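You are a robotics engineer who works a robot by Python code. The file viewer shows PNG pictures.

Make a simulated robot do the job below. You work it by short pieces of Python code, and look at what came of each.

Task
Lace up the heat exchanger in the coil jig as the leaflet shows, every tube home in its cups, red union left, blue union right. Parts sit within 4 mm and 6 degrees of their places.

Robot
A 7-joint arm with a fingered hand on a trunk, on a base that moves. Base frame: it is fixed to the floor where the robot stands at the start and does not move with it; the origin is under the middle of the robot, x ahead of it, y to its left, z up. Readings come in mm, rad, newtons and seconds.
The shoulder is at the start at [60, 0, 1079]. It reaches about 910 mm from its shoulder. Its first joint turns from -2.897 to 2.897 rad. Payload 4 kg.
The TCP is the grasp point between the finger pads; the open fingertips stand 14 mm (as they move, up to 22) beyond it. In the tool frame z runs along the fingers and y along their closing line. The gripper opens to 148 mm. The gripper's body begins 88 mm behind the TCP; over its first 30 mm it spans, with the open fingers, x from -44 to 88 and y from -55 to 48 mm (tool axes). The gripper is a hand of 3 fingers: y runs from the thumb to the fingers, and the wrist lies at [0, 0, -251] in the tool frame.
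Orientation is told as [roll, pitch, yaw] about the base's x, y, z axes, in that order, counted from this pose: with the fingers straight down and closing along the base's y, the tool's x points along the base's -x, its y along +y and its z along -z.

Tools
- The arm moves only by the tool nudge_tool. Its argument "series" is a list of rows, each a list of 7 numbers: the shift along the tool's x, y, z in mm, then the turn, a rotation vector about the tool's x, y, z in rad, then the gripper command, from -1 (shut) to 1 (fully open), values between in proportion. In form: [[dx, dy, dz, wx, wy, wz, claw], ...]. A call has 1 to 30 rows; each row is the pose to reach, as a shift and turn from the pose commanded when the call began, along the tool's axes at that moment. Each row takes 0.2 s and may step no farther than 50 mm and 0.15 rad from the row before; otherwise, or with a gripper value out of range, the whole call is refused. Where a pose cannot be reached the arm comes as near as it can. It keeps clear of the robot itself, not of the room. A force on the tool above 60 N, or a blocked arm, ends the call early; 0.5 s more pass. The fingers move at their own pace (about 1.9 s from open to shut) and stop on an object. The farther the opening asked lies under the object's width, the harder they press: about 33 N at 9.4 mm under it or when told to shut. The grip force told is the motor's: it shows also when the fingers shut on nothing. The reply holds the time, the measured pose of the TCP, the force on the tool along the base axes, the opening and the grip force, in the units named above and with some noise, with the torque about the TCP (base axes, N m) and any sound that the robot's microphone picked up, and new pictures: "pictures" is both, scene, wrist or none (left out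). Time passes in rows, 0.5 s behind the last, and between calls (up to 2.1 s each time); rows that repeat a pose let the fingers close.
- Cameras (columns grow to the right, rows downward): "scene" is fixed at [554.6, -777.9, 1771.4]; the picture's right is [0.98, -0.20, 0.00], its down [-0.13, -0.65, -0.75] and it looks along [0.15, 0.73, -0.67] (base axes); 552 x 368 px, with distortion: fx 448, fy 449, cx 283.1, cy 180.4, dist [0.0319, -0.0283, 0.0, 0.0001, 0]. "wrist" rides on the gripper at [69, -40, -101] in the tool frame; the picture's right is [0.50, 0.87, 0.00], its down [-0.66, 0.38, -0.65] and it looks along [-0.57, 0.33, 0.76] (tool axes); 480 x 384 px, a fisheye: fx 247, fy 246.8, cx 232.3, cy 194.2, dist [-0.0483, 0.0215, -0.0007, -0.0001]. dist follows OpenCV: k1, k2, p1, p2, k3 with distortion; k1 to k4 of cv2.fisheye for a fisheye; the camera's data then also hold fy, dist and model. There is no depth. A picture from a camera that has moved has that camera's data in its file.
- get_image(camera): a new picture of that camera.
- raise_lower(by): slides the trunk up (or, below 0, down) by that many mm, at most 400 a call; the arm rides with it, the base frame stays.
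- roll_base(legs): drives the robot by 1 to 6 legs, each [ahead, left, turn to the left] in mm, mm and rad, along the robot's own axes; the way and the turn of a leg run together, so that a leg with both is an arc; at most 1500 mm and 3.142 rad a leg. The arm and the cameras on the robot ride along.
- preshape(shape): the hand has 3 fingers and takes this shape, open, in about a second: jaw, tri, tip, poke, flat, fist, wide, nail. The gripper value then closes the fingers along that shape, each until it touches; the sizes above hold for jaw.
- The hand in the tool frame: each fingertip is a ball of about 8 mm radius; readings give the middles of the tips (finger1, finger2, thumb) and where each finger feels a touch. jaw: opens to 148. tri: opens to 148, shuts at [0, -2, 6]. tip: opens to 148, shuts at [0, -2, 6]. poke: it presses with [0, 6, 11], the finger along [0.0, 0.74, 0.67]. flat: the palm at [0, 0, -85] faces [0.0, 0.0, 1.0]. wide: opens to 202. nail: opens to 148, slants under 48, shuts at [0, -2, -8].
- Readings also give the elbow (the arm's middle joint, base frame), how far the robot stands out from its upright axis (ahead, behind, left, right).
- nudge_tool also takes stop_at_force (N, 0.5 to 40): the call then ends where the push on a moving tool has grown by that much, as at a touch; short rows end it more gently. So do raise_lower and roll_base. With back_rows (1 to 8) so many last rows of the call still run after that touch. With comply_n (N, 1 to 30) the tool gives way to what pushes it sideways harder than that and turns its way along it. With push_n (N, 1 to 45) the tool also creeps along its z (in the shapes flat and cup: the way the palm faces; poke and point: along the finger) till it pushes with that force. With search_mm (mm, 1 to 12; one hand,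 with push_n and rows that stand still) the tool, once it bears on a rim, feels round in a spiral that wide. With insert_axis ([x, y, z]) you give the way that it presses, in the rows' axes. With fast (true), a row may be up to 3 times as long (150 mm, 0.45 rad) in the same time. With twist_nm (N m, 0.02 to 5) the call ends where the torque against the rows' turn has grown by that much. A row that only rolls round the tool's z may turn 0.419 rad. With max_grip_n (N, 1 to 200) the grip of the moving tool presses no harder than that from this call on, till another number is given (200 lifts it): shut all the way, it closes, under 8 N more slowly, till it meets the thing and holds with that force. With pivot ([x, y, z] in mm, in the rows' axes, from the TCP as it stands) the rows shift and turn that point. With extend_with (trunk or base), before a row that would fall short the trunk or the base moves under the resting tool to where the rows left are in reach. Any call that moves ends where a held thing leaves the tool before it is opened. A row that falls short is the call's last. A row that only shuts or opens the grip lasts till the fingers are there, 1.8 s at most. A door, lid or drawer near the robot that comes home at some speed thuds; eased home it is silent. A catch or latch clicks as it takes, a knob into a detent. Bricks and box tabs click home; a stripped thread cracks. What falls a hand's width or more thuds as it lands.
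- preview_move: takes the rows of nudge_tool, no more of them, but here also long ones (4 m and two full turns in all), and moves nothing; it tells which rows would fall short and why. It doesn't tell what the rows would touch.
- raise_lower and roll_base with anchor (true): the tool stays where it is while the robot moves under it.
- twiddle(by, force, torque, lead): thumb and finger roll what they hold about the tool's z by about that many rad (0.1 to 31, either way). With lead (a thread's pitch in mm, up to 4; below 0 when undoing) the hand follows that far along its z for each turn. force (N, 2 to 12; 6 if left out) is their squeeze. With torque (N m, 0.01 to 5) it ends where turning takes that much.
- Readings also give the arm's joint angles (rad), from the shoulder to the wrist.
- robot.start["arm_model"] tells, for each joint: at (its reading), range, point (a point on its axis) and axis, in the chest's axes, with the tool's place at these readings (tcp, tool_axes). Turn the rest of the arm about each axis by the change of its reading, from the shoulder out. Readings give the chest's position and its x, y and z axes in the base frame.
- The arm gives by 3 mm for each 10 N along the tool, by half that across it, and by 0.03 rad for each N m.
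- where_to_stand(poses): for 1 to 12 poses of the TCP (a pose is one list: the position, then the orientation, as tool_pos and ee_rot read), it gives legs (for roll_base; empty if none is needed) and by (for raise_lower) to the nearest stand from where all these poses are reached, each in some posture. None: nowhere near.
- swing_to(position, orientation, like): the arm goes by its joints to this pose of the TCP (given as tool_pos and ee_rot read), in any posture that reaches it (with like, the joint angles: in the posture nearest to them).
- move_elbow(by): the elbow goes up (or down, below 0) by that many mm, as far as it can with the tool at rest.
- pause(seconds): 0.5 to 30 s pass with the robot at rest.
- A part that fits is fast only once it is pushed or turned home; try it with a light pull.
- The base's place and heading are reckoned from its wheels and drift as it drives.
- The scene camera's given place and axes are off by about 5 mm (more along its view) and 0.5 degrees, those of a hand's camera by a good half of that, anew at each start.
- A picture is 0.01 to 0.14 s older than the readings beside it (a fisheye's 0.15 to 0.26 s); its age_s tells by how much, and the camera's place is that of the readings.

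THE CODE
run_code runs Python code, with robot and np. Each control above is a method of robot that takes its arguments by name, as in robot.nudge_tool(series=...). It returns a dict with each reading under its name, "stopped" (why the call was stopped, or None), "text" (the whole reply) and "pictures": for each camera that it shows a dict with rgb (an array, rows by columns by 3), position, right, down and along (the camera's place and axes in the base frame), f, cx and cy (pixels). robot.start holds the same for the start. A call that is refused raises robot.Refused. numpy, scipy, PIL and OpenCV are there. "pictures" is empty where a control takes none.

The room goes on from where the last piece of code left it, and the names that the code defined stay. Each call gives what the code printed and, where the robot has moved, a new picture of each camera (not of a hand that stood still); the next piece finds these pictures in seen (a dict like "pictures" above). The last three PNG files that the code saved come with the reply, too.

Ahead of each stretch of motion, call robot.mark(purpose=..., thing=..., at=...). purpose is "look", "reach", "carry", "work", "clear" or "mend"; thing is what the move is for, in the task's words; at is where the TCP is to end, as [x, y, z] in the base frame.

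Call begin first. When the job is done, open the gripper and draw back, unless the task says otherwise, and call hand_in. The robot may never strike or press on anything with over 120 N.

Request:
begin()

```text
The code runs in /workdir/runs/start0.
t: 0.0
tool_pos: [313.7, -154.2, 1271.4]
ee_rot: [0.0, 0.001, 0.001]
wrist_force: [0.7, -0.1, -0.7]
moment: [0.04, -0.01, -0.03]
finger_gap: 148.1
grip_force: 0.1
shape: jaw
fingertips: [[71.7, 41.7, 5.5], [-71.2, 40.5, 5.9], [0.2, -82.0, 6.8]]
joint angles: [0.836, -0.147, 0.236, 1.499, 0.035, 1.785, -2.164]
elbow: [57.4, 14.6, 1415.6]
trunk travel left (down, up): [-514.0, 76.0]
robot x, y, heading: [-0.1, -0.8, -0.001]
stands out: [396.0, 285.0, 330.0, 261.0]
chest position: [-1.8, -0.0, 1078.6]
chest axes: [[1.0, 0.0, 0.0], [0.0, 1.0, 0.0], [0.0, 0.0, 1.0]]
at 0 s; pictures: scene, wrist
```

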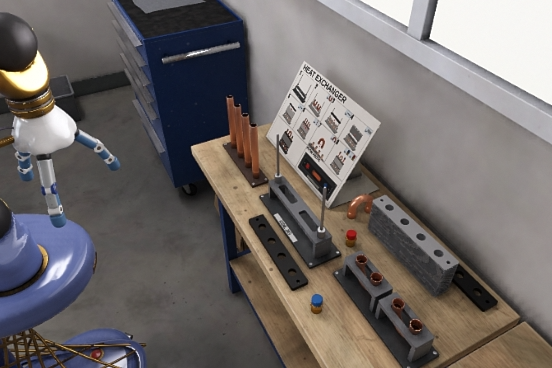

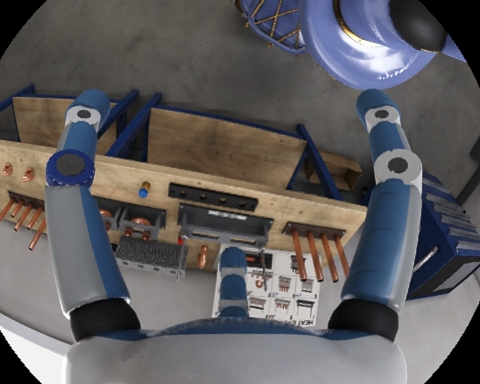

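```python
import numpy as np, cv2
from PIL import Image
s=robot.start
print(s.keys())
for k,v in s['pictures'].items():
    print(k,{a:b for a,b in v.items() if a!='rgb'})
print(s['arm_model'])
print(s['text'])
def up(rgb,box,k,name):
    x0,y0,x1,y1=box
    im=cv2.resize(rgb[y0:y1,x0:x1],None,fx=k,fy=k,interpolation=cv2.INTER_CUBIC)
    Image.fromarray(im).save(name)
up(s['pictures']['scene']['rgb'],(180,40,552,368),3,'a.png')
up(s['pictures']['scene']['rgb'],(255,50,395,215),7,'b.png')
up(s['pictures']['wrist']['rgb'],(0,130,400,340),3,'c.png')
```

```text
dict_keys(['stopped', 'text', 't', 'tool_pos', 'ee_rot', 'wrist_force', 'moment', 'finger_gap', 'grip_force', 'shape', 'fingertips', 'joint angles', 'elbow', 'trunk travel left (down, up)', 'robot x, y, heading', 'stands out', 'chest position', 'chest axes', 'pictures', 'arm_model'])
scene {'position': array([ 554.6, -777.9, 1771.4]), 'right': array([ 0.9795, -0.2013,  0.    ]), 'down': array([-0.1342, -0.6531, -0.7453]), 'along': array([ 0.15  ,  0.7301, -0.6667]), 'f': 448.0, 'cx': 283.1, 'cy': 180.4, 'fy': 449.0, 'dist': array([ 0.0319, -0.0283,  0.    ,  0.0001,  0.    ]), 'model': 'radial', 'age_s': 0.03}
wrist {'position': array([ 244.8, -194.8, 1372. ]), 'right': array([-0.5   ,  0.866 , -0.0012]), 'down': array([0.6545, 0.3787, 0.6544]), 'along': array([ 0.5671,  0.3264, -0.7562]), 'f': 247.0, 'cx': 232.3, 'cy': 194.2, 'fy': 246.8, 'dist': array([-0.0483,  0.0215, -0.0007, -0.0001]), 'model': 'fisheye', 'age_s': 0.263}
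{'at': [0.83584, -0.14678, 0.23632, 1.49871, 0.03526, 1.78512, -2.16456], 'range': [[-2.86234, 2.86234], [-1.46608, 2.05949], [-2.56563, 2.56563], [0.03491, 2.56563], [-2.86234, 2.86234], [-2.00713, 2.00713], [-3.00197, 3.00197]], 'point': [[60.0, 0.0, -161.7], [60.0, -0.1, 0.2], [50.1, 10.9, 100.1], [56.9, 16.1, 338.4], [134.9, -35.1, 396.1], [312.9, -155.4, 442.9], [313.0, -155.4, 372.9]], 'axis': [[0.0, 0.0, -1.0], [0.7418, 0.6706, 0.0], [-0.0981, 0.1084, 0.9893], [0.5659, 0.8238, -0.0342], [0.8094, -0.5472, 0.213], [0.56, 0.8285, 0.0003], [0.0003, 0.0001, -1.0]], 'slides': [False, False, False, False, False, False, False], 'tcp': [313.0, -155.4, 192.2], 'tool_axes': [[-1.0, 0.0006, -0.0003], [0.0006, 1.0, 0.0001], [0.0003, 0.0001, -1.0]]}
t: 0.0
tool_pos: [313.7, -154.2, 1271.4]
ee_rot: [0.0, 0.001, 0.001]
wrist_force: [0.7, -0.1, -0.7]
moment: [0.04, -0.01, -0.03]
finger_gap: 148.1
grip_force: 0.1
shape: jaw
fingertips: [[71.7, 41.7, 5.5], [-71.2, 40.5, 5.9], [0.2, -82.0, 6.8]]
joint angles: [0.836, -0.147, 0.236, 1.499, 0.035, 1.785, -2.164]
elbow: [57.4, 14.6, 1415.6]
trunk travel left (down, up): [-514.0, 76.0]
robot x, y, heading: [-0.1, -0.8, -0.001]
stands out: [396.0, 285.0, 330.0, 261.0]
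chest position: [-1.8, -0.0, 1078.6]
chest axes: [[1.0, 0.0, 0.0], [0.0, 1.0, 0.0], [0.0, 0.0, 1.0]]
at 0 s; pictures: a.png, b.png, c.png
```

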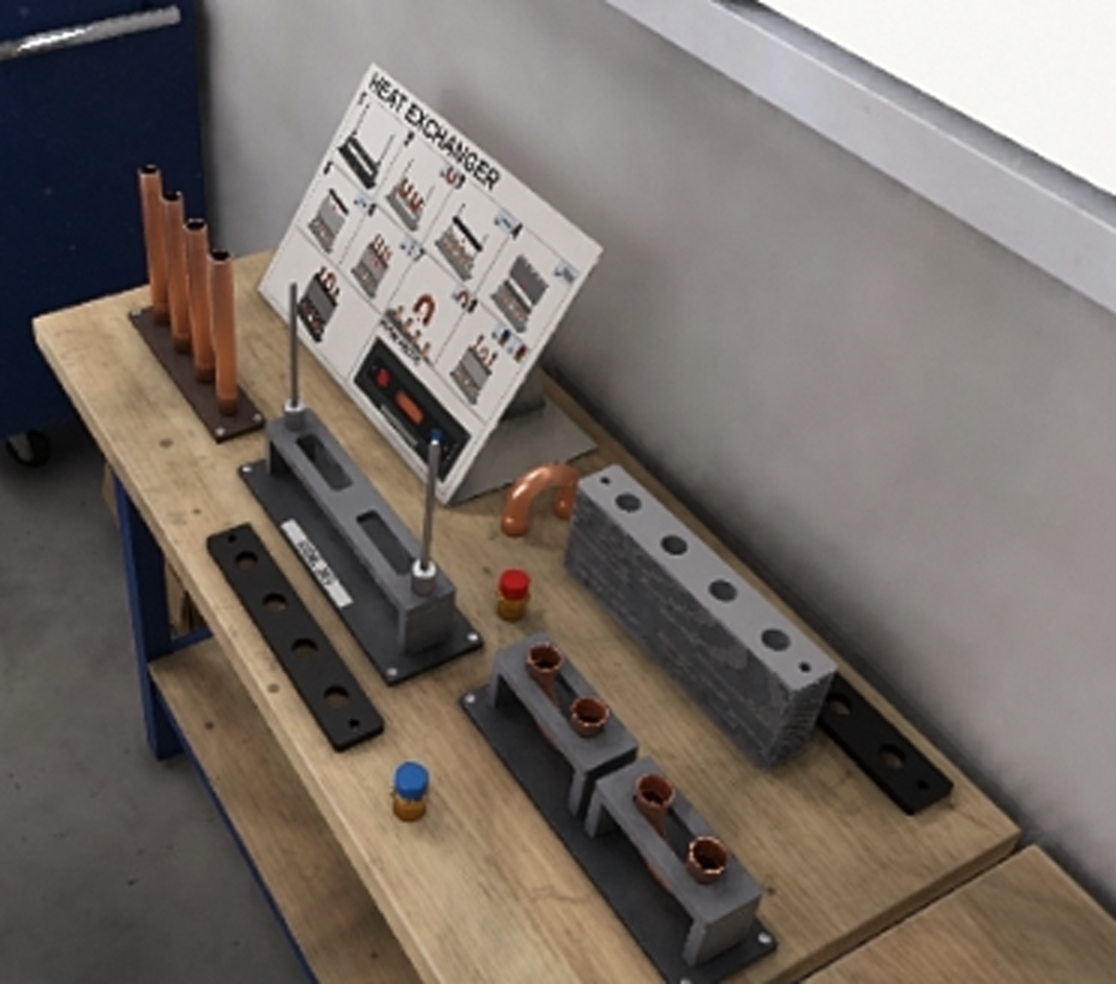

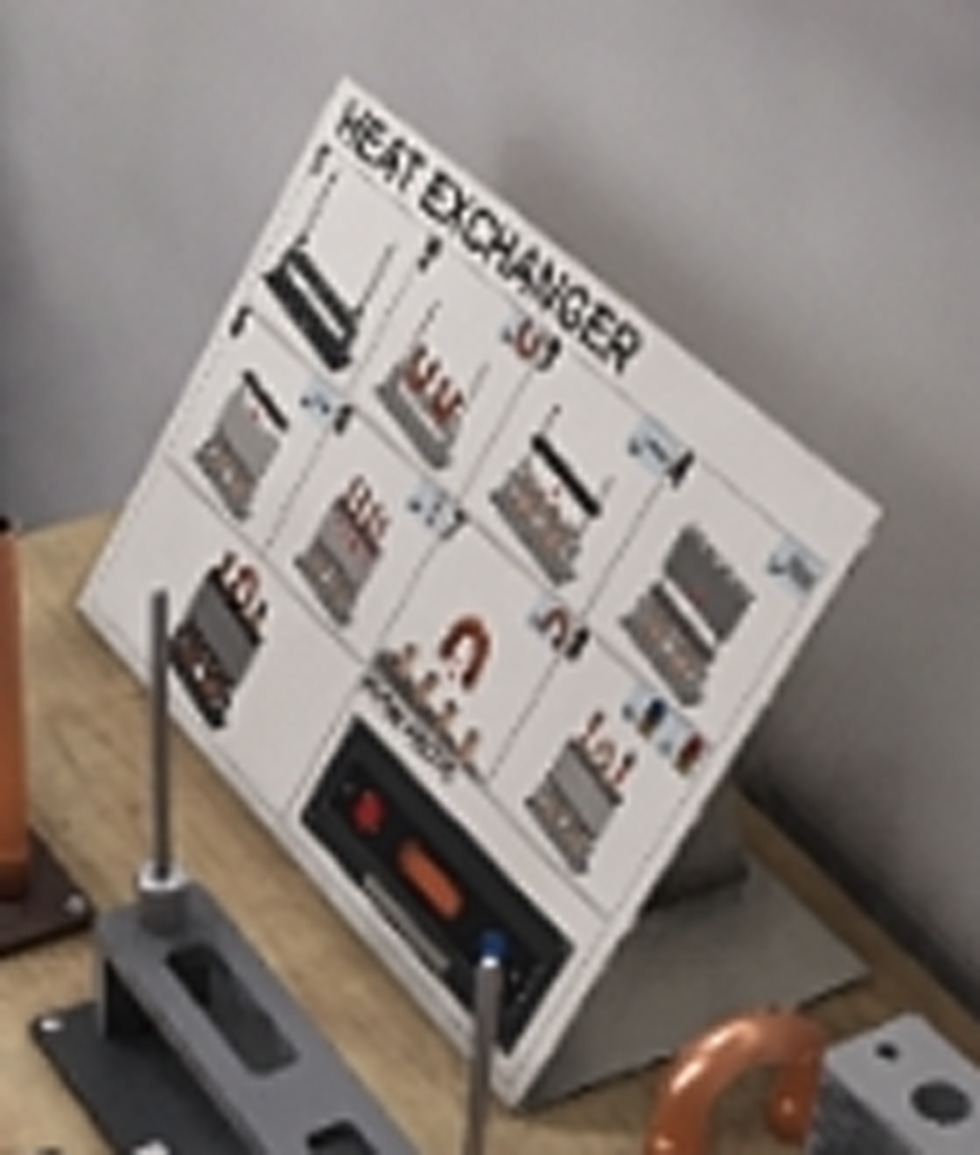

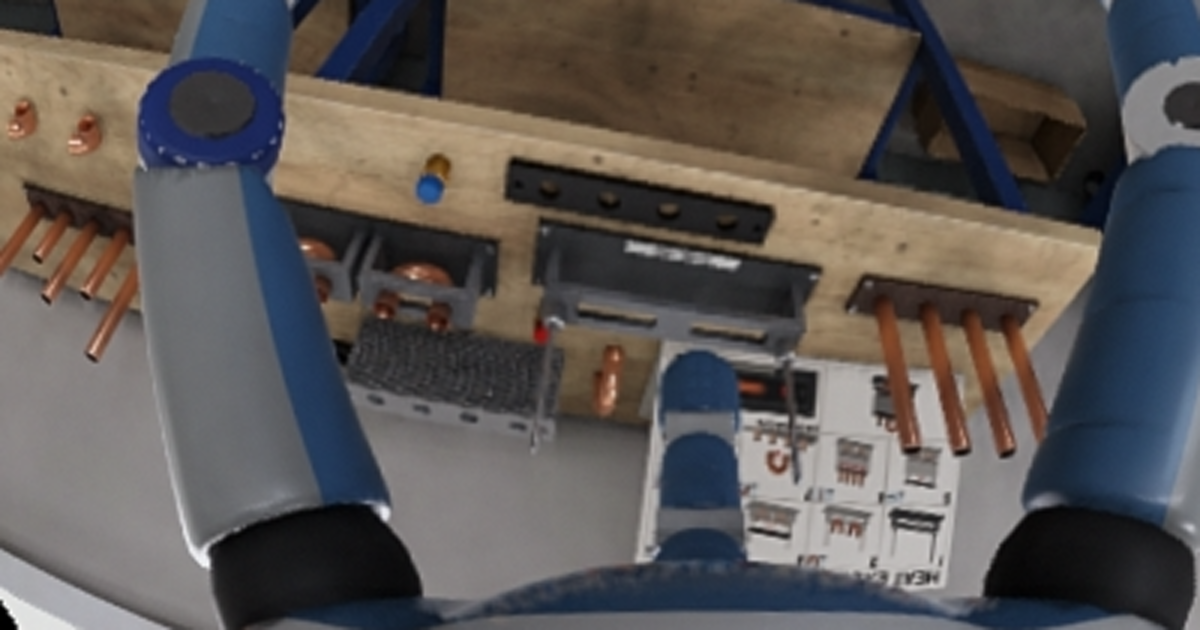

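```python
def grab(cam,n=8):
    L=[]
    for i in range(n):
        r=robot.get_image(camera=cam)
        p=r['pictures'][cam] if 'pictures' in r else r
        L.append(p)
    q=dict(L[-1]); q['rgb']=np.clip(np.mean([l['rgb'].astype(float) for l in L],0)+.5,0,255).astype(np.uint8)
    for k in ['position','right','down','along']:
        q[k]=np.mean([l[k] for l in L],0)
    q['pos_std']=np.std([l['position'] for l in L],0)
    return q
r=robot.get_image(camera='scene'); print(r.keys())
S0=grab('scene'); W0=grab('wrist')
print(W0['pos_std'],W0['position'])
def Rc(p): 
    R=np.array([p['right'],p['down'],p['along']]); u,_,v=np.linalg.svd(R); return u@v
def K(p): return np.array([[p['f'],0,p['cx']],[0,p['fy'],p['cy']],[0,0,1.]])
def ray(p,uv):
    uv=np.array(uv,float).reshape(-1,1,2)
    if p['model']=='fisheye': n=cv2.fisheye.undistortPoints(uv,K(p),np.array(p['dist']))
    else: n=cv2.undistortPoints(uv,K(p),np.array(p['dist']))
    n=n.reshape(-1,2); d=np.c_[n,np.ones(len(n))]@Rc(p)
    d/=np.linalg.norm(d,axis=1,keepdims=True)
    return d[0] if len(d)==1 else d
def proj(p,X):
    X=np.array(X,float); sh=X.shape[:-1]
    c=(X.reshape(-1,3)-p['position'])@Rc(p).T
    d=p['dist']
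    if p['model']=='fisheye':
        r=np.hypot(c[:,0],c[:,1]); th=np.arctan2(r,c[:,2]); t2=th*th
        td=th*(1+d[0]*t2+d[1]*t2**2+d[2]*t2**3+d[3]*t2**4)
        x=c[:,0]/np.maximum(r,1e-9)*td; y=c[:,1]/np.maximum(r,1e-9)*td
    else:
        a=c[:,0]/c[:,2]; b=c[:,1]/c[:,2]; r2=a*a+b*b
        k=1+d[0]*r2+d[1]*r2**2+d[4]*r2**3
        x=a*k+2*d[2]*a*b+d[3]*(r2+2*a*a); y=b*k+d[2]*(r2+2*b*b)+2*d[3]*a*b
    return np.stack([p['f']*x+p['cx'],p['fy']*y+p['cy']],-1).reshape(sh+(2,))
def onz(p,uv,z):
    d=ray(p,uv); return p['position']+d*((z-p['position'][2])/d[...,2:3])
def tri(*obs):
    A=np.zeros((3,3)); b=np.zeros(3)
    for p,uv in obs:
        d=ray(p,uv); M=np.eye(3)-np.outer(d,d); A+=M; b+=M@p['position']
    X=np.linalg.solve(A,b)
    return X.round(1),[np.round(proj(p,X)-uv,1) for p,uv in obs]
from PIL import ImageDraw
def zoom(p,box,k,name,grid=10,pts=None,gamma=1.0):
    x0,y0,x1,y1=box
    rgb=p['rgb'] if isinstance(p,dict) else p
    im=cv2.resize(rgb[y0:y1,x0:x1],None,fx=k,fy=k,interpolation=cv2.INTER_CUBIC)
    if gamma!=1: im=(255*(im/255.)**gamma).astype(np.uint8)
    I=Image.fromarray(im); D=ImageDraw.Draw(I)
    if grid:
        for x in range(-(-x0//grid)*grid,x1,grid):
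            X=(x-x0+.5)*k; D.line([(X,0),(X,7)],fill=(255,255,0)); D.text((X+2,8),str(x),fill=(255,255,0))
            for y in range(-(-y0//grid)*grid,y1,grid):
                Y=(y-y0+.5)*k; D.ellipse([X-1,Y-1,X+1,Y+1],fill=(255,255,0))
        for y in range(-(-y0//grid)*grid,y1,grid):
            Y=(y-y0+.5)*k; D.line([(0,Y),(7,Y)],fill=(255,255,0)); D.text((9,Y-4),str(y),fill=(255,255,0))
    if pts is not None:
        for u,v in np.array(pts).reshape(-1,2):
            X=(u-x0+.5)*k; Y=(v-y0+.5)*k; D.ellipse([X-1.5,Y-1.5,X+1.5,Y+1.5],fill=(0,255,0))
    I.save(name)
src=np.float32([[304,60.3],[380.5,122.5],[328,206.5],[265.5,136]]); dst=np.float32([[0,0],[1200,0],[1200,900],[0,900]])
H=cv2.getPerspectiveTransform(src,dst)
Image.fromarray(cv2.warpPerspective(S0['rgb'],H,(1200,900),flags=cv2.INTER_LANCZOS4)).save('a.png')
zoom(S0,(215,85,385,325),5,'b.png')
zoom(W0,(90,170,370,335),5,'c.png')
```

```text
dict_keys(['stopped', 'text', 'taken', 'pictures'])
[2.84217094e-14 2.84217094e-14 0.00000000e+00] [ 244.8 -194.8 1372. ]
at 0 s; pictures: a.png, b.png, c.png
```

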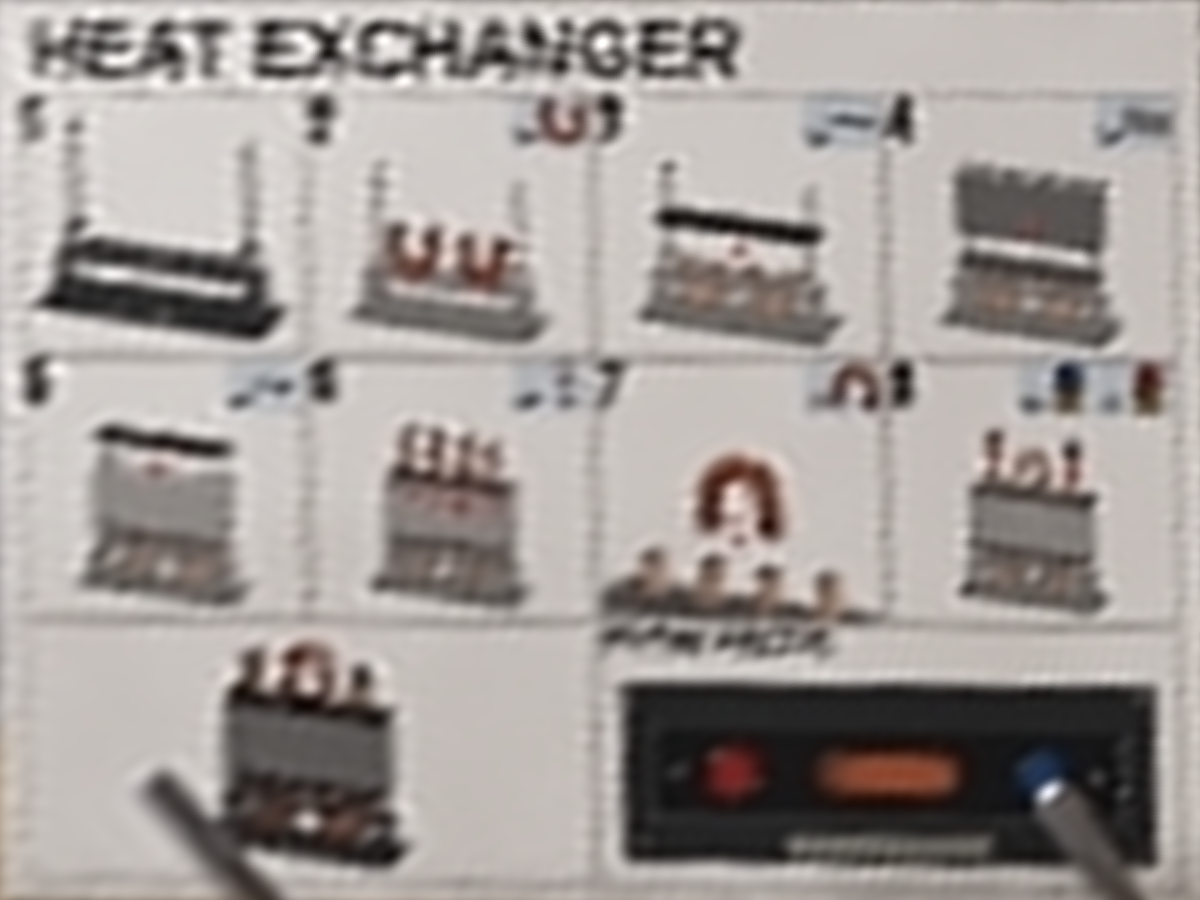

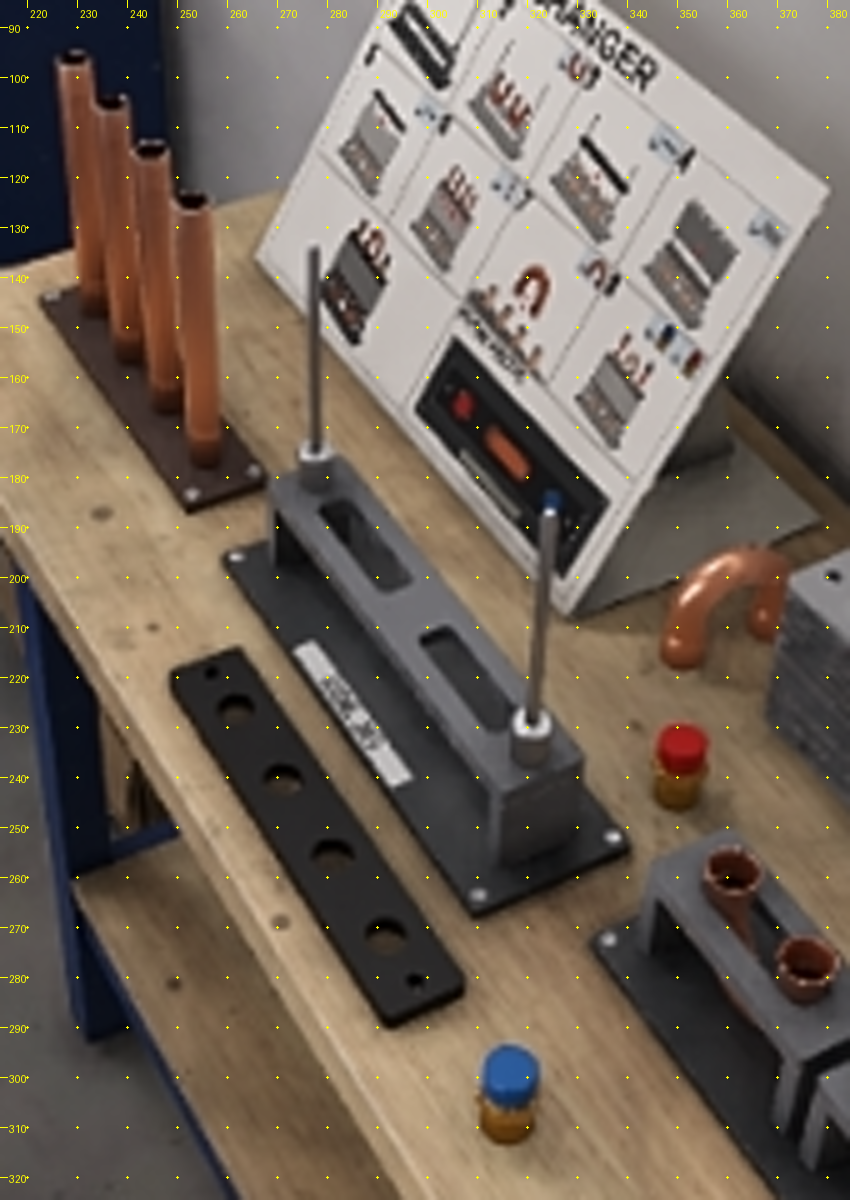

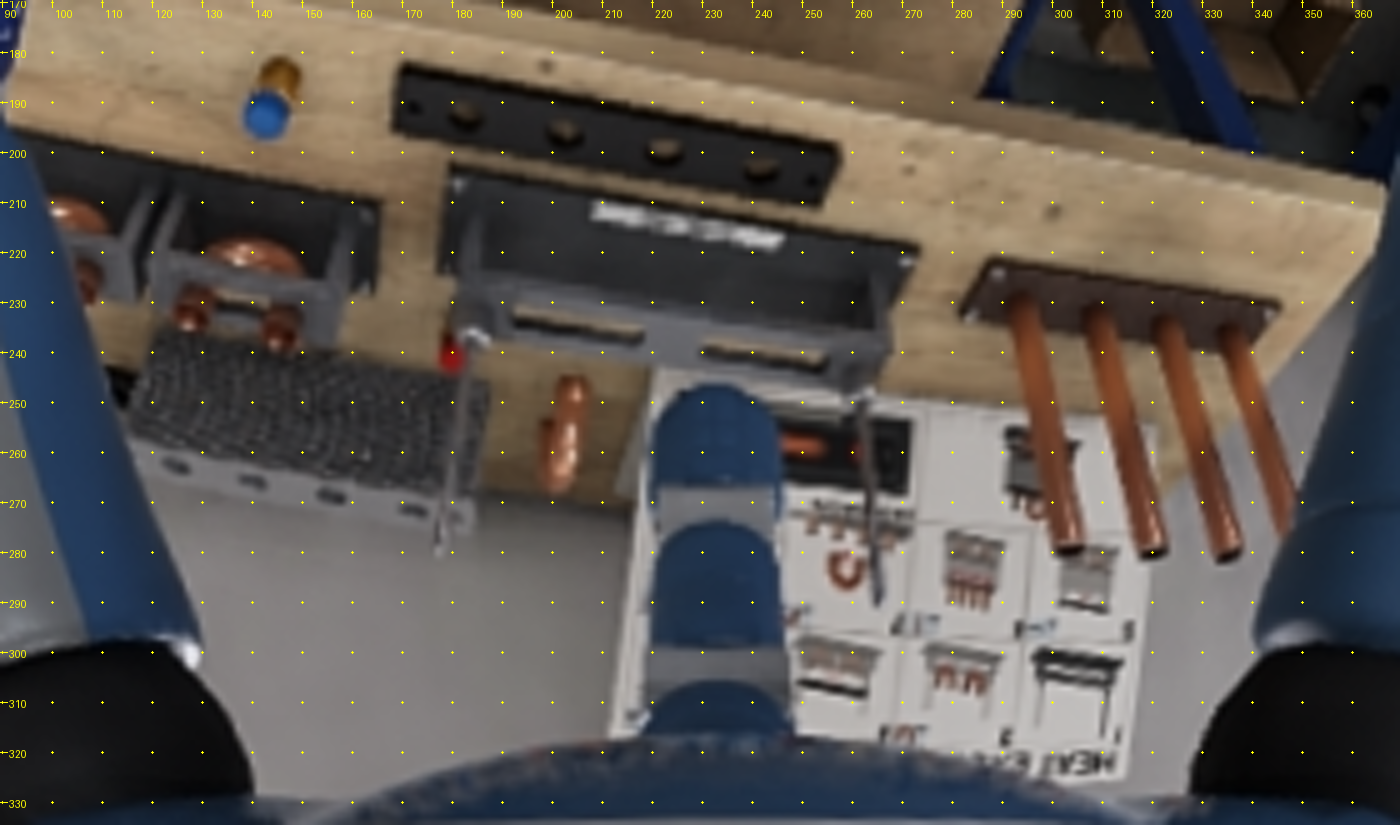

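```python
P={
'jig screw FL':((262,195.7),(270.6,221.7)),
'jig screw FR':((310.2,263.5),(181.3,206.3)),
'jig screw BR':((337,251.7),(179,222.5)),
'rodL top':((277.3,134.3),(265,290)),
'rodR top':((324.6,186.7),(177.3,279.5)),
'collarR':((321,229),(184.5,237)),
'tube screw FR':((253,183.5),(289.2,224.2)),
'tube screw BR':((265.6,178.7),(283.8,232.5)),
'tube screw FL':((225,144.3),(343,231)),
'tube4 top':((253.2,124.5),(303.5,279.5)),
'tube3 top':((244.8,114.4),(320,280)),
'tube2 top':((236.7,104.8),(335,280.7)),
'plate h1':((261.7,226),(242,203.3)),
'plate h2':((271,240),(222.5,199.6)),
'plate h3':((281,255),(202.6,196)),
'plate h4':((291.7,270.7),(182.8,192.8)),
'blue top':((316.6,298),(142.7,193.3)),
'red top':((351,232.7),(180,241.5)),
'knot1':((270.7,268.8),(198.7,182.7)),
'knot2':((235,187.2),(300,211.8)),
'knot3':((245,210),(271.3,203.5)),
'hold screw FL':((336.3,272.5),(162.8,212.5)),
'cup1':((361,258.7),(145.7,237)),
'cup2':((376,276.7),(127.6,233.5)),
'fin h1':((389,207),(172.3,271.4)),
'fin h2':((404.3,221.3),(155.8,268.6)),
'fin h3':((420.7,236.3),(140.3,265.8)),
'fin h4':((438,252.7),(125,262.6)),
}
for k,(a,b) in P.items(): print(k,*tri((S0,a),(W0,b)))
zoom(S0,(325,180,510,368),6,'a.png')
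```

```text
jig screw FL [691.3 205.2 827. ] [array([ 0.2, -1. ]), array([-0.4, -0.9])]
jig screw FR [772.6 -74.  827.3] [array([ 0.3, -1. ]), array([-0.3, -0.9])]
jig screw BR [852.3 -50.5 824.4] [array([ 0.1, -0.2]), array([-0.1, -0.2])]
rodL top [ 737.8  192.8 1058.4] [array([-0.1, -1. ]), array([-0.5, -0.8])]
rodR top [ 806.2  -38.2 1060. ] [array([ 0.1, -0.6]), array([-0.2, -0.5])]
collarR [806.8 -36.6 911.4] [array([ 0.1, -0.7]), array([-0.2, -0.5])]
tube screw FR [673.4 271.1 822.9] [array([ 0.1, -1.2]), array([-0.5, -1. ])]
tube screw BR [715.5 281.2 825.3] [array([ 0.1, -0.9]), array([-0.4, -0.7])]
tube screw FL [607.9 492.9 819.9] [array([-0. , -0.5]), array([-0.2, -0.4])]
tube4 top [ 687.   301.3 1024.6] [array([-0.2, -1.2]), array([-0.6, -0.9])]
tube3 top [ 670.2  358.2 1024.3] [array([-0.2, -1. ]), array([-0.6, -0.8])]
tube2 top [ 652.7  412.2 1026.4] [array([-0.2, -1. ]), array([-0.5, -0.7])]
plate h1 [669.8  82.7 825.4] [array([ 0.2, -0.7]), array([-0.3, -0.6])]
plate h2 [685.9  24.9 826.2] [array([ 0.2, -0.5]), array([-0.2, -0.4])]
plate h3 [702.3 -32.9 827.2] [array([ 0.1, -0.4]), array([-0.1, -0.4])]
plate h4 [719.  -89.9 829.1] [array([ 0.2, -0.4]), array([-0.1, -0.4])]
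blue top [ 754.7 -199.8  858.8] [array([ 0.2, -0.6]), array([-0.2, -0.5])]
red top [896.2 -24.4 863.8] [array([ 0.1, -0.7]), array([-0.2, -0.5])]
knot1 [669.3 -62.8 817. ] [array([ 0.3, -0.9]), array([-0.3, -0.8])]
knot2 [616.  273.6 814. ] [array([ 0.1, -0.9]), array([-0.4, -0.8])]
knot3 [633.1 167.3 814.2] [array([ 0.2, -0.9]), array([-0.4, -0.8])]
hold screw FL [ 830.7 -116.4  827.8] [array([ 0.2, -0.8]), array([-0.2, -0.6])]
cup1 [ 878.4 -143.7  908.2] [array([ 0.4, -1.5]), array([-0.4, -1.1])]
cup2 [ 894.7 -202.   910.1] [array([ 0.4, -1.5]), array([-0.4, -1.1])]
fin h1 [1000.9   -7.3  924.7] [array([ 0.1, -1. ]), array([-0.3, -0.7])]
fin h2 [1019.5  -64.9  925.4] [array([ 0.1, -0.9]), array([-0.3, -0.6])]
fin h3 [1039.3 -120.2  925. ] [array([ 0.2, -1. ]), array([-0.3, -0.6])]
fin h4 [1057.6 -176.9  925.2] [array([ 0.2, -0.9]), array([-0.2, -0.6])]
at 0 s; pictures: a.png
```

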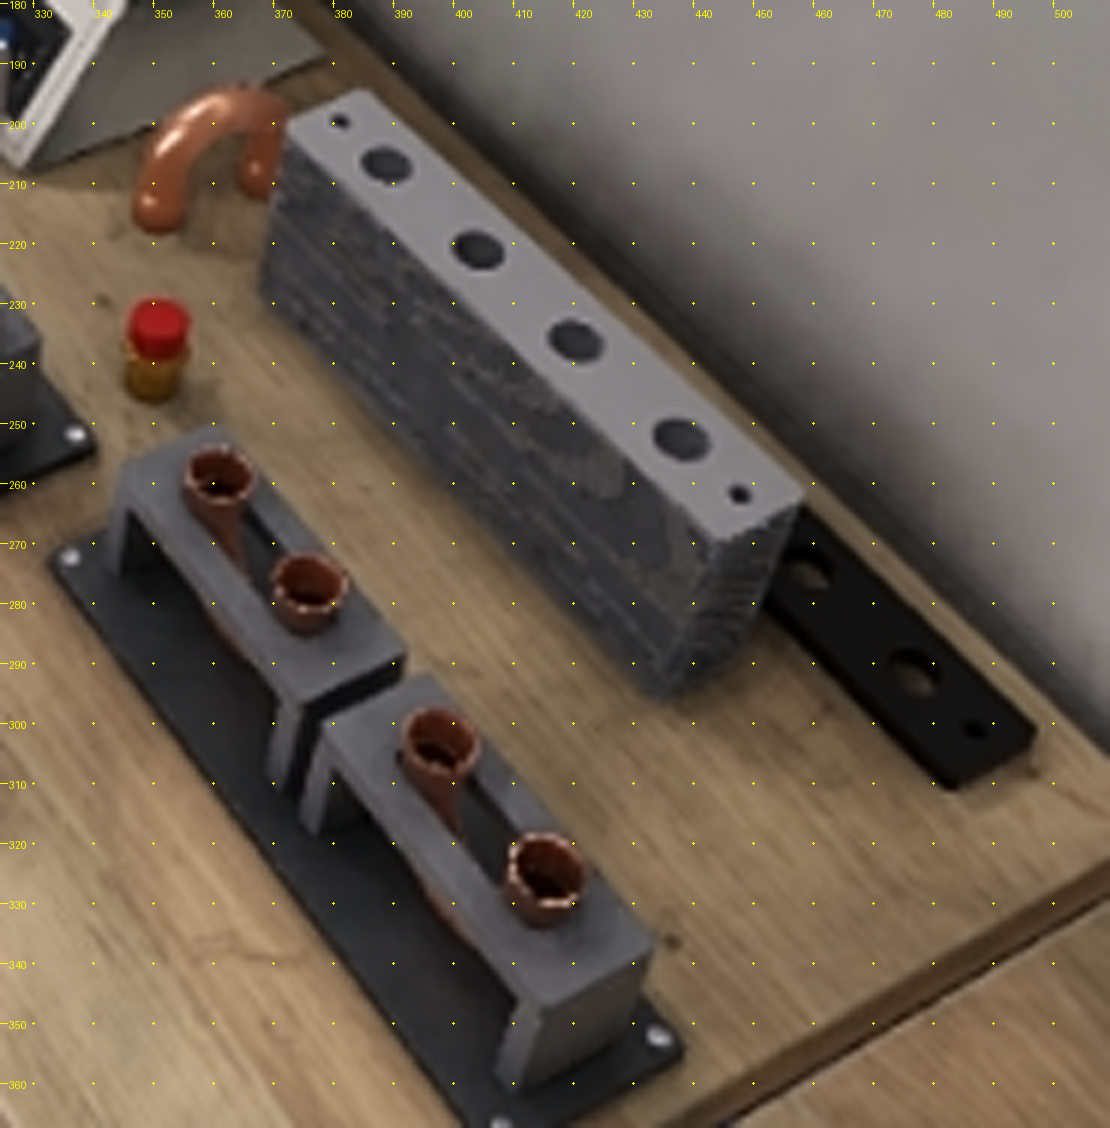

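```python
th=np.arctan2(68.4,231); O=np.array([772,77.3,0]); U=np.array([np.cos(th),np.sin(th),0]); V=np.array([-np.sin(th),np.cos(th),0]); Z=np.array([0,0,1.])
def B(X): X=np.array(X)-O; return np.round(np.stack([X@U,X@V,X@Z],-1),1)
for k,(a,b) in P.items(): print(k,B(tri((S0,a),(W0,b))[0]))
for n,uv,z in [('p2 h3',(459,274),826),('p2 h4',(477,291.5),826),('p2 s',(486.8,301),826),('p2 c',(497,301.5),826),('p2 c',(483,309.5),826),('cup3',(398,303),909),('cup4',(415.5,324.5),909),('edge',(191.5,146),817),('edge',(296,322),817),('backcorner',(519,317),817),('bendfoot',(351,215),817),('bendfoot2',(368.5,209),817),('leaf bl',(265.5,136),817),('leaf br',(328,206.5),817),('fin bottom FL',(368,228.5),817),('fin bottom FR',(434.5,296),817),('fin top FR',(444.5,269.5),925),('fin top BR',(458.3,262),925),('fin top FL',(372.5,199.5),925),('fin top BL',(385,194),925)]:
    print(n,B(onz(S0,uv,z)))
zoom(S0,(0,0,552,368),2,'a.png',grid=40)
zoom(W0,(0,0,480,384),3,'b.png',grid=40)
```

```text
jig screw FL [-41.1 145.5 827. ]
jig screw FR [ -42.4 -145.2  827.3]
jig screw BR [  40.7 -145.3  824.4]
rodL top [  -0.   120.5 1058.4]
rodR top [   0.  -120.5 1060. ]
collarR [   1.  -119.1  911.4]
tube screw FR [-39.5 213.8 822.9]
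tube screw BR [  3.7 211.6 825.3]
tube screw FL [-39.4 445.1 819.9]
tube4 top [ -17.9  238.9 1024.6]
tube3 top [ -17.9  298.2 1024.3]
tube2 top [ -19.3  355.  1026.4]
plate h1 [-96.5  34.2 825.4]
plate h2 [-97.4 -25.8 826.2]
plate h3 [-98.1 -85.9 827.2]
plate h4 [ -98.3 -145.3  829.1]
blue top [ -95.3 -260.8  858.8]
red top [  90.2 -132.8  863.8]
knot1 [-138.3 -105.2  817. ]
knot2 [-93.8 232.5 814. ]
knot3 [-107.6  125.7  814.2]
hold screw FL [   1.3 -202.4  827.8]
cup1 [  39.3 -242.1  908.2]
cup2 [  38.4 -302.6  910.1]
fin h1 [ 195.5 -146.1  924.7]
fin h2 [ 196.9 -206.6  925.4]
fin h3 [ 200.2 -265.3  925. ]
fin h4 [ 201.7 -324.8  925.2]
p2 h3 [ 274.5 -353.7  826. ]
p2 h4 [ 275.3 -413.3  826. ]
p2 s [ 275.8 -444.   826. ]
p2 c [ 296.4 -456.5  826. ]
p2 c [ 249.9 -456.6  826. ]
cup3 [  35.8 -384.2  909. ]
cup4 [  35.1 -442.6  909. ]
edge [-145.9  491.8  817. ]
edge [-157.2 -272.1  817. ]
backcorner [ 316.3 -508.   817. ]
bendfoot [155.7 -45.5 817. ]
bendfoot2 [215.7 -49.5 817. ]
leaf bl [108.  423.1 817. ]
leaf br [115.   16.1 817. ]
fin bottom FL [ 168.1 -112.1  817. ]
fin bottom FR [ 180.  -370.7  817. ]
fin top FR [ 178.3 -371.1  925. ]
fin top BR [ 222.  -369.9  925. ]
fin top FL [ 171.2 -105.6  925. ]
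fin top BL [ 214.2 -104.2  925. ]
at 0 s; pictures: a.png, b.png
```

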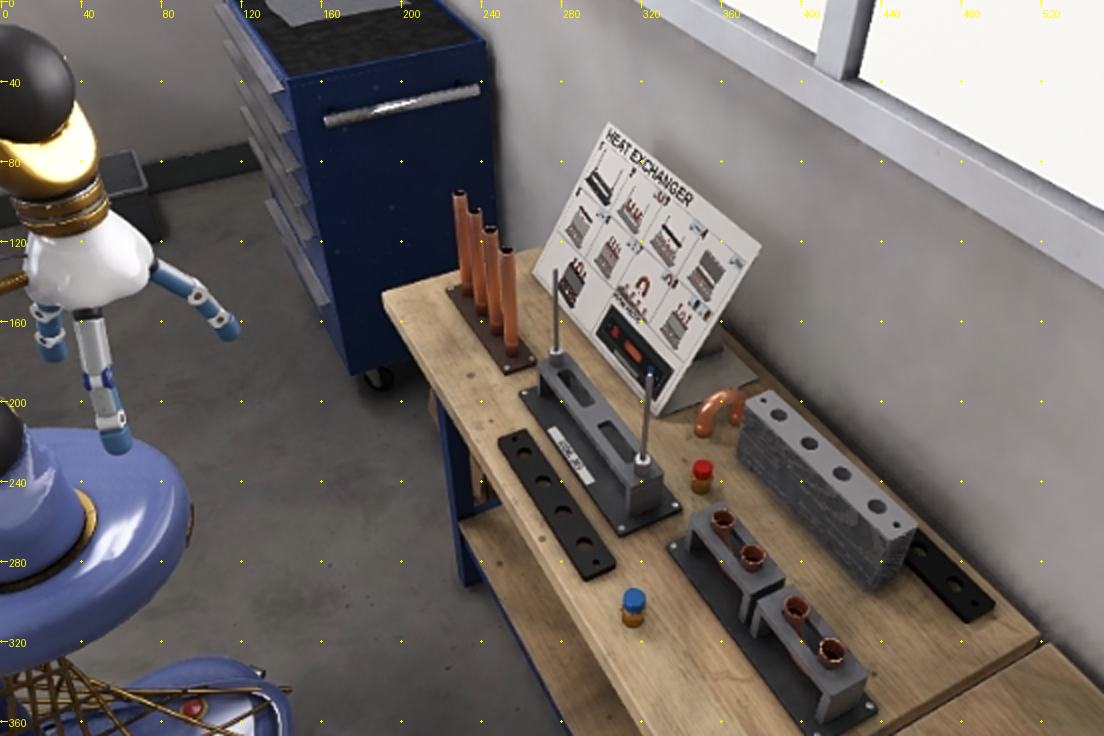

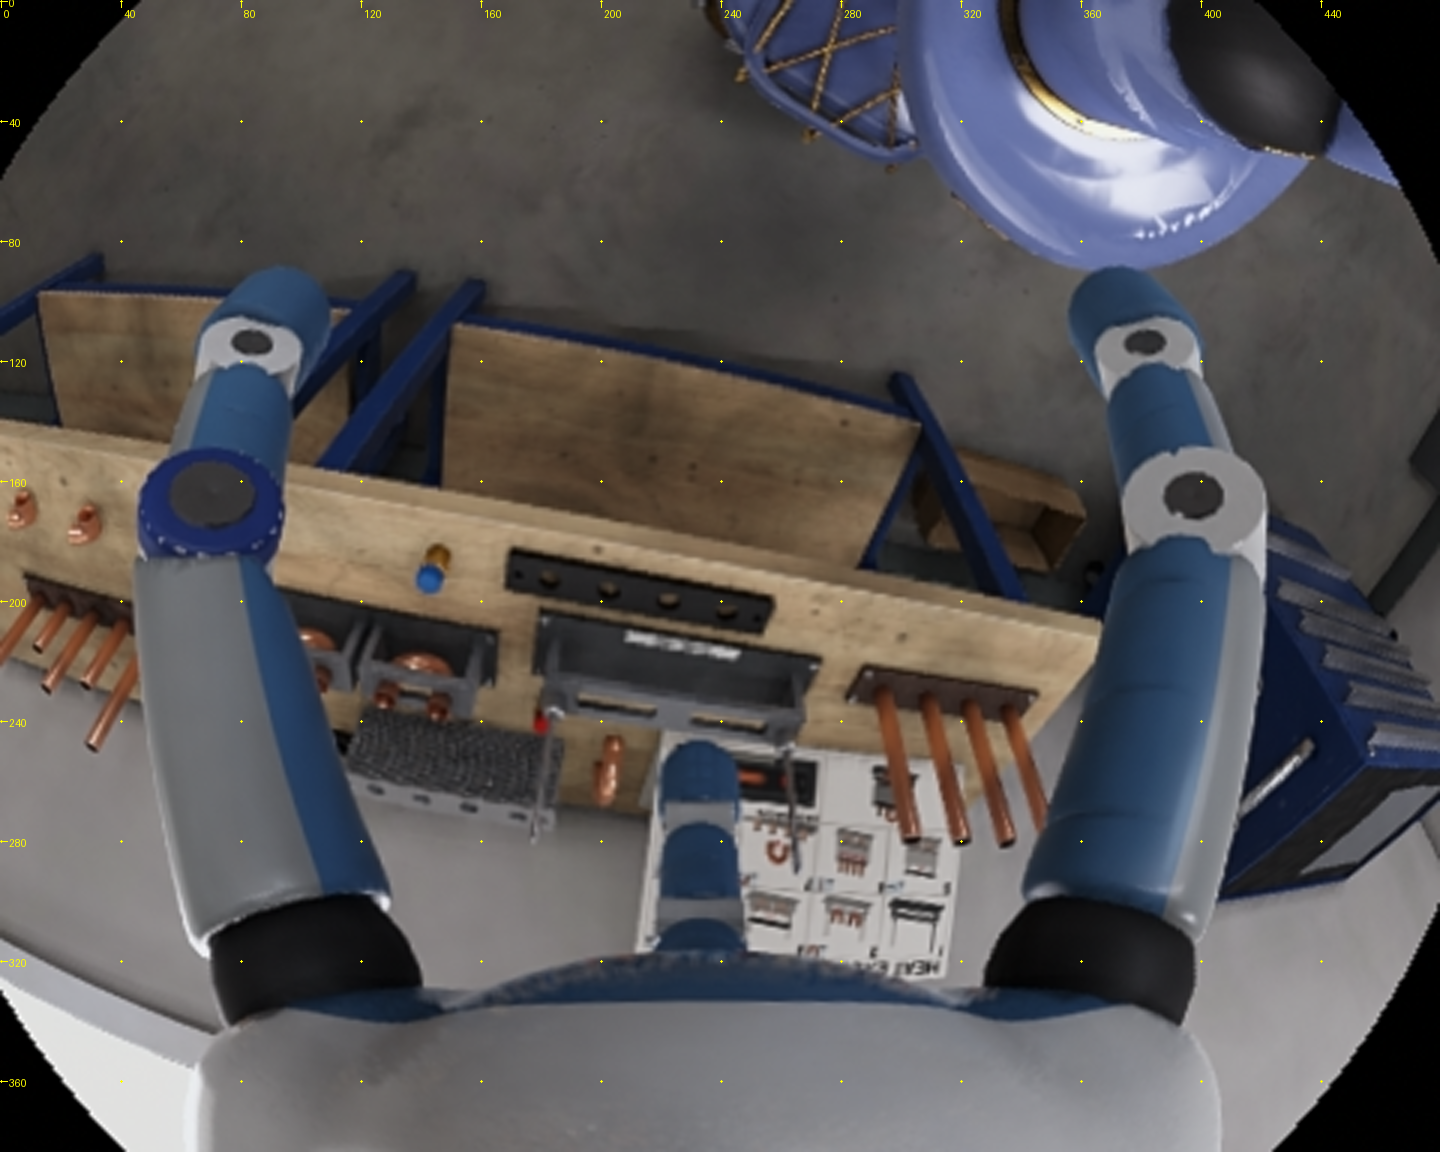

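```python
from scipy.spatial.transform import Rotation as Rot
print('leg foot L',B(onz(S0,(233,292),0)),B(onz(W0,(299,124.5),0)),'leg foot R',B(onz(W0,(158,93.5),0)))
print('shelf corner',tri((S0,(230,261)),(W0,(306.5,141.5))),B(tri((S0,(230,261)),(W0,(306.5,141.5)))[0]))
print('chest front',tri((S0,(96,262)),(W0,(326,72))))
for z in (100,150,200,250): print(z,onz(S0,(145,357),z).round(),onz(S0,(120,330),z).round(),onz(W0,(296,54),z).round(),onz(W0,(260,38),z).round(),onz(W0,(248,22),z).round())
R0=np.diag([-1.,1,-1])
def Rt(rpy): return Rot.from_euler('xyz',rpy).as_matrix()@R0
def rpy(R): return Rot.from_matrix(R@R0.T).as_euler('xyz')
def W(u,v,z): return O+u*U+v*V+z*Z
def pose(u,v,z,yaw=0): return list(W(u,v,z))+[0,0,(th+yaw+np.pi)%(2*np.pi)-np.pi]
for name,ps in [('p2',[pose(274,-324,828,-np.pi/2)]),('all',[pose(274,-324,828,-np.pi/2),pose(0,0,1250),pose(-18,412,1010),pose(37,-413,900,-np.pi/2),pose(198,-235,905,-np.pi/2)]),('first',[pose(274,-324,828,-np.pi/2),pose(0,0,1200,-np.pi/2),pose(-97,-55,828,-np.pi/2),pose(37,-413,900,-np.pi/2),pose(198,-235,905,-np.pi/2)])]:
    r=robot.where_to_stand(poses=ps); print(name,r['text'])
```

```text
leg foot L [-87.7 415.2   0. ] [-80.4 432.6   0. ] leg foot R [ -85.4 -441.3    0. ]
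shelf corner (array([575.5, 459.2, 220.6]), [array([ 0.3, -0.6]), array([-0.2, -0.5])]) [-80.  422.  220.6]
chest front (array([225.8,  38. , 832.3]), [array([ 0.3, -0.3]), array([-0. , -0.4])])
100 [201. 158. 100.] [ 99. 295. 100.] [220. 163. 100.] [252. -36. 100.] [ 209. -130.  100.]
150 [212. 130. 150.] [113. 263. 150.] [221. 149. 150.] [251. -42. 150.] [ 210. -132.  150.]
200 [222. 102. 200.] [126. 231. 200.] [222. 135. 200.] [251. -48. 200.] [ 212. -135.  200.]
250 [233.  74. 250.] [140. 199. 250.] [223. 121. 250.] [251. -54. 250.] [ 213. -137.  250.]
p2 legs: [[525.0, -375.0, 0.0], [0.0, 0.0, 0.262]]
by: 0.0
all legs: [[450.0, -150.0, 0.0], [0.0, 0.0, 0.524]]
by: 0.0
first legs: [[450.0, -225.0, 0.0]]
by: 0.0
at 0 s; pictures: scene, wrist
```

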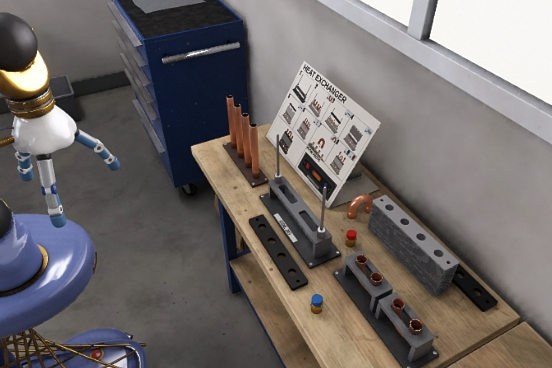

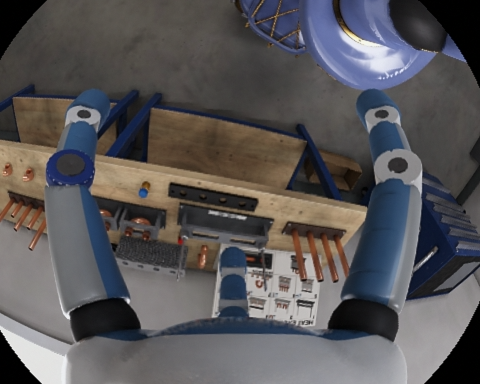

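```python
am=robot.start['arm_model']; q0=np.array(am['at']); PT=np.array(am['point']); AX=np.array(am['axis']); AX/=np.linalg.norm(AX,axis=1,keepdims=True); RG=np.array(am['range'])
TA=np.array(am['tool_axes']).T
def fk(q,full=False):
    R=np.eye(3); t=np.zeros(3); pts=[]
    for i in range(7):
        pts.append(R@PT[i]+t)
        Ri=Rot.from_rotvec(AX[i]*(q[i]-q0[i])).as_matrix(); ti=PT[i]-Ri@PT[i]
        t=R@ti+t; R=R@Ri
    if full: return R@np.array(am['tcp'])+t,R@TA,np.array(pts)
    return R@np.array(am['tcp'])+t,R@TA
for q4 in (0.035,0.2,0.3,0.4,0.5,0.7,1.0,2.0,2.56):
    q=q0.copy(); q[3]=q4; p,R,pts=fk(q,True); print(q4,np.linalg.norm(pts[5]-pts[1]).round(1))
print(fk(np.zeros(7),True))
for n,l in [('a',[450,-225]),('b',[450,-150]),('c',[525,-375])]: print(B(l+[0]))
print(W(-400,-130,0),W(-400,-200,0))
```

```text
0.035 661.1
0.2 663.9
0.3 663.5
0.4 661.3
0.5 657.5
0.7 645.0
1.0 614.2
2.0 418.2
2.56 259.5
(array([6.01487777e+01, 1.81288861e-02, 9.10849158e+02]), array([[-9.51638922e-05, -1.00000016e+00,  2.20150258e-04],
       [ 1.00000022e+00, -9.52112963e-05, -7.89390960e-05],
       [ 7.90200617e-05,  2.20322772e-04,  1.00000002e+00]]), array([[ 6.00000000e+01,  0.00000000e+00, -1.61700000e+02],
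       [ 6.00741860e+01, -6.70554757e-02,  2.00000000e-01],
       [ 6.00450911e+01, -3.42771580e-02,  1.01190188e+02],
       [ 9.66066083e+01, -5.69141483e-02,  3.36824279e+02],
       [ 6.00898299e+01, -7.36549207e-02,  4.40271148e+02],
       [ 6.01448641e+01, -5.47143602e-02,  6.60149129e+02],
       [ 6.00908992e+01, -2.18076891e-02,  7.30149172e+02]]))
[-394.6 -198.4    0. ]
[-373.3 -126.5    0. ]
[-365.3 -363.6    0. ]
[ 425.37009602 -160.91777781    0.        ] [ 445.24440723 -228.03716215    0.        ]
at 0 s; pictures: none, as the robot has not moved
```

```python
tgt=W(-398,-130,0)[:2]
Vm=np.array([[np.sin(th),-(1-np.cos(th))],[1-np.cos(th),np.sin(th)]])/th
leg=np.linalg.solve(Vm,tgt); print(leg)
robot.mark(purpose='reach',thing='first bend with cups',at=[float(x) for x in W(-84,-284,1271)])
r=robot.roll_base(legs=[[float(leg[0]),float(leg[1]),float(th)]])
print(r['text']); last=r
print(B(r['tool_pos']),B(r['chest position']))
```

```text
[ 401.25213019 -220.74450182]
t: 3.3
tool_pos: [767.5, -222.2, 1270.5]
ee_rot: [0.0, -0.001, 0.288]
wrist_force: [-0.4, 0.0, 0.3]
moment: [0.03, 0.01, -0.01]
finger_gap: 148.1
grip_force: 0.0
shape: jaw
fingertips: [[71.7, 41.7, 5.5], [-71.2, 40.5, 5.9], [0.2, -82.0, 6.8]]
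joint angles: [0.836, -0.147, 0.236, 1.499, 0.035, 1.785, -2.164]
elbow: [472.8, -129.7, 1419.5]
trunk travel left (down, up): [-514.0, 76.0]
robot x, y, heading: [424.3, -163.2, 0.291]
stands out: [395.0, 343.0, 330.0, 307.0]
chest position: [422.9, -161.9, 1078.6]
chest axes: [[0.9586, 0.2849, 0.0005], [-0.2849, 0.9586, -0.0002], [-0.0006, 0.0, 1.0]]
[ -89.3 -285.9 1270.5] [-402.6 -130.2 1078.6]
at 3 s; pictures: scene, wrist
```

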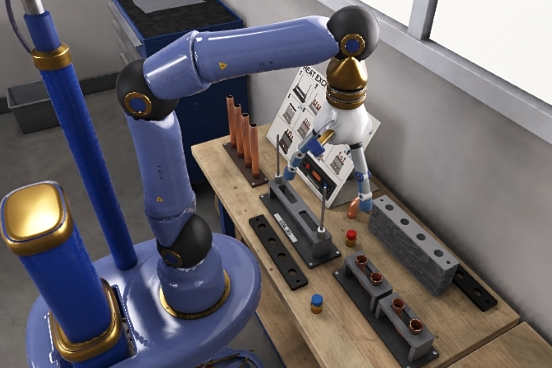

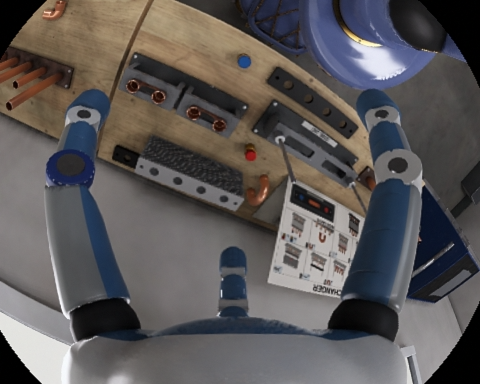

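```python
W1=grab('wrist'); S1=grab('scene',4)
zoom(W1,(105,40,265,220),6,'a.png')
zoom(W1,(235,55,385,215),6,'b.png')
zoom(W1,(255,165,375,305),7,'c.png',grid=0)
```

```text
at 3 s; pictures: a.png, b.png, c.png
```

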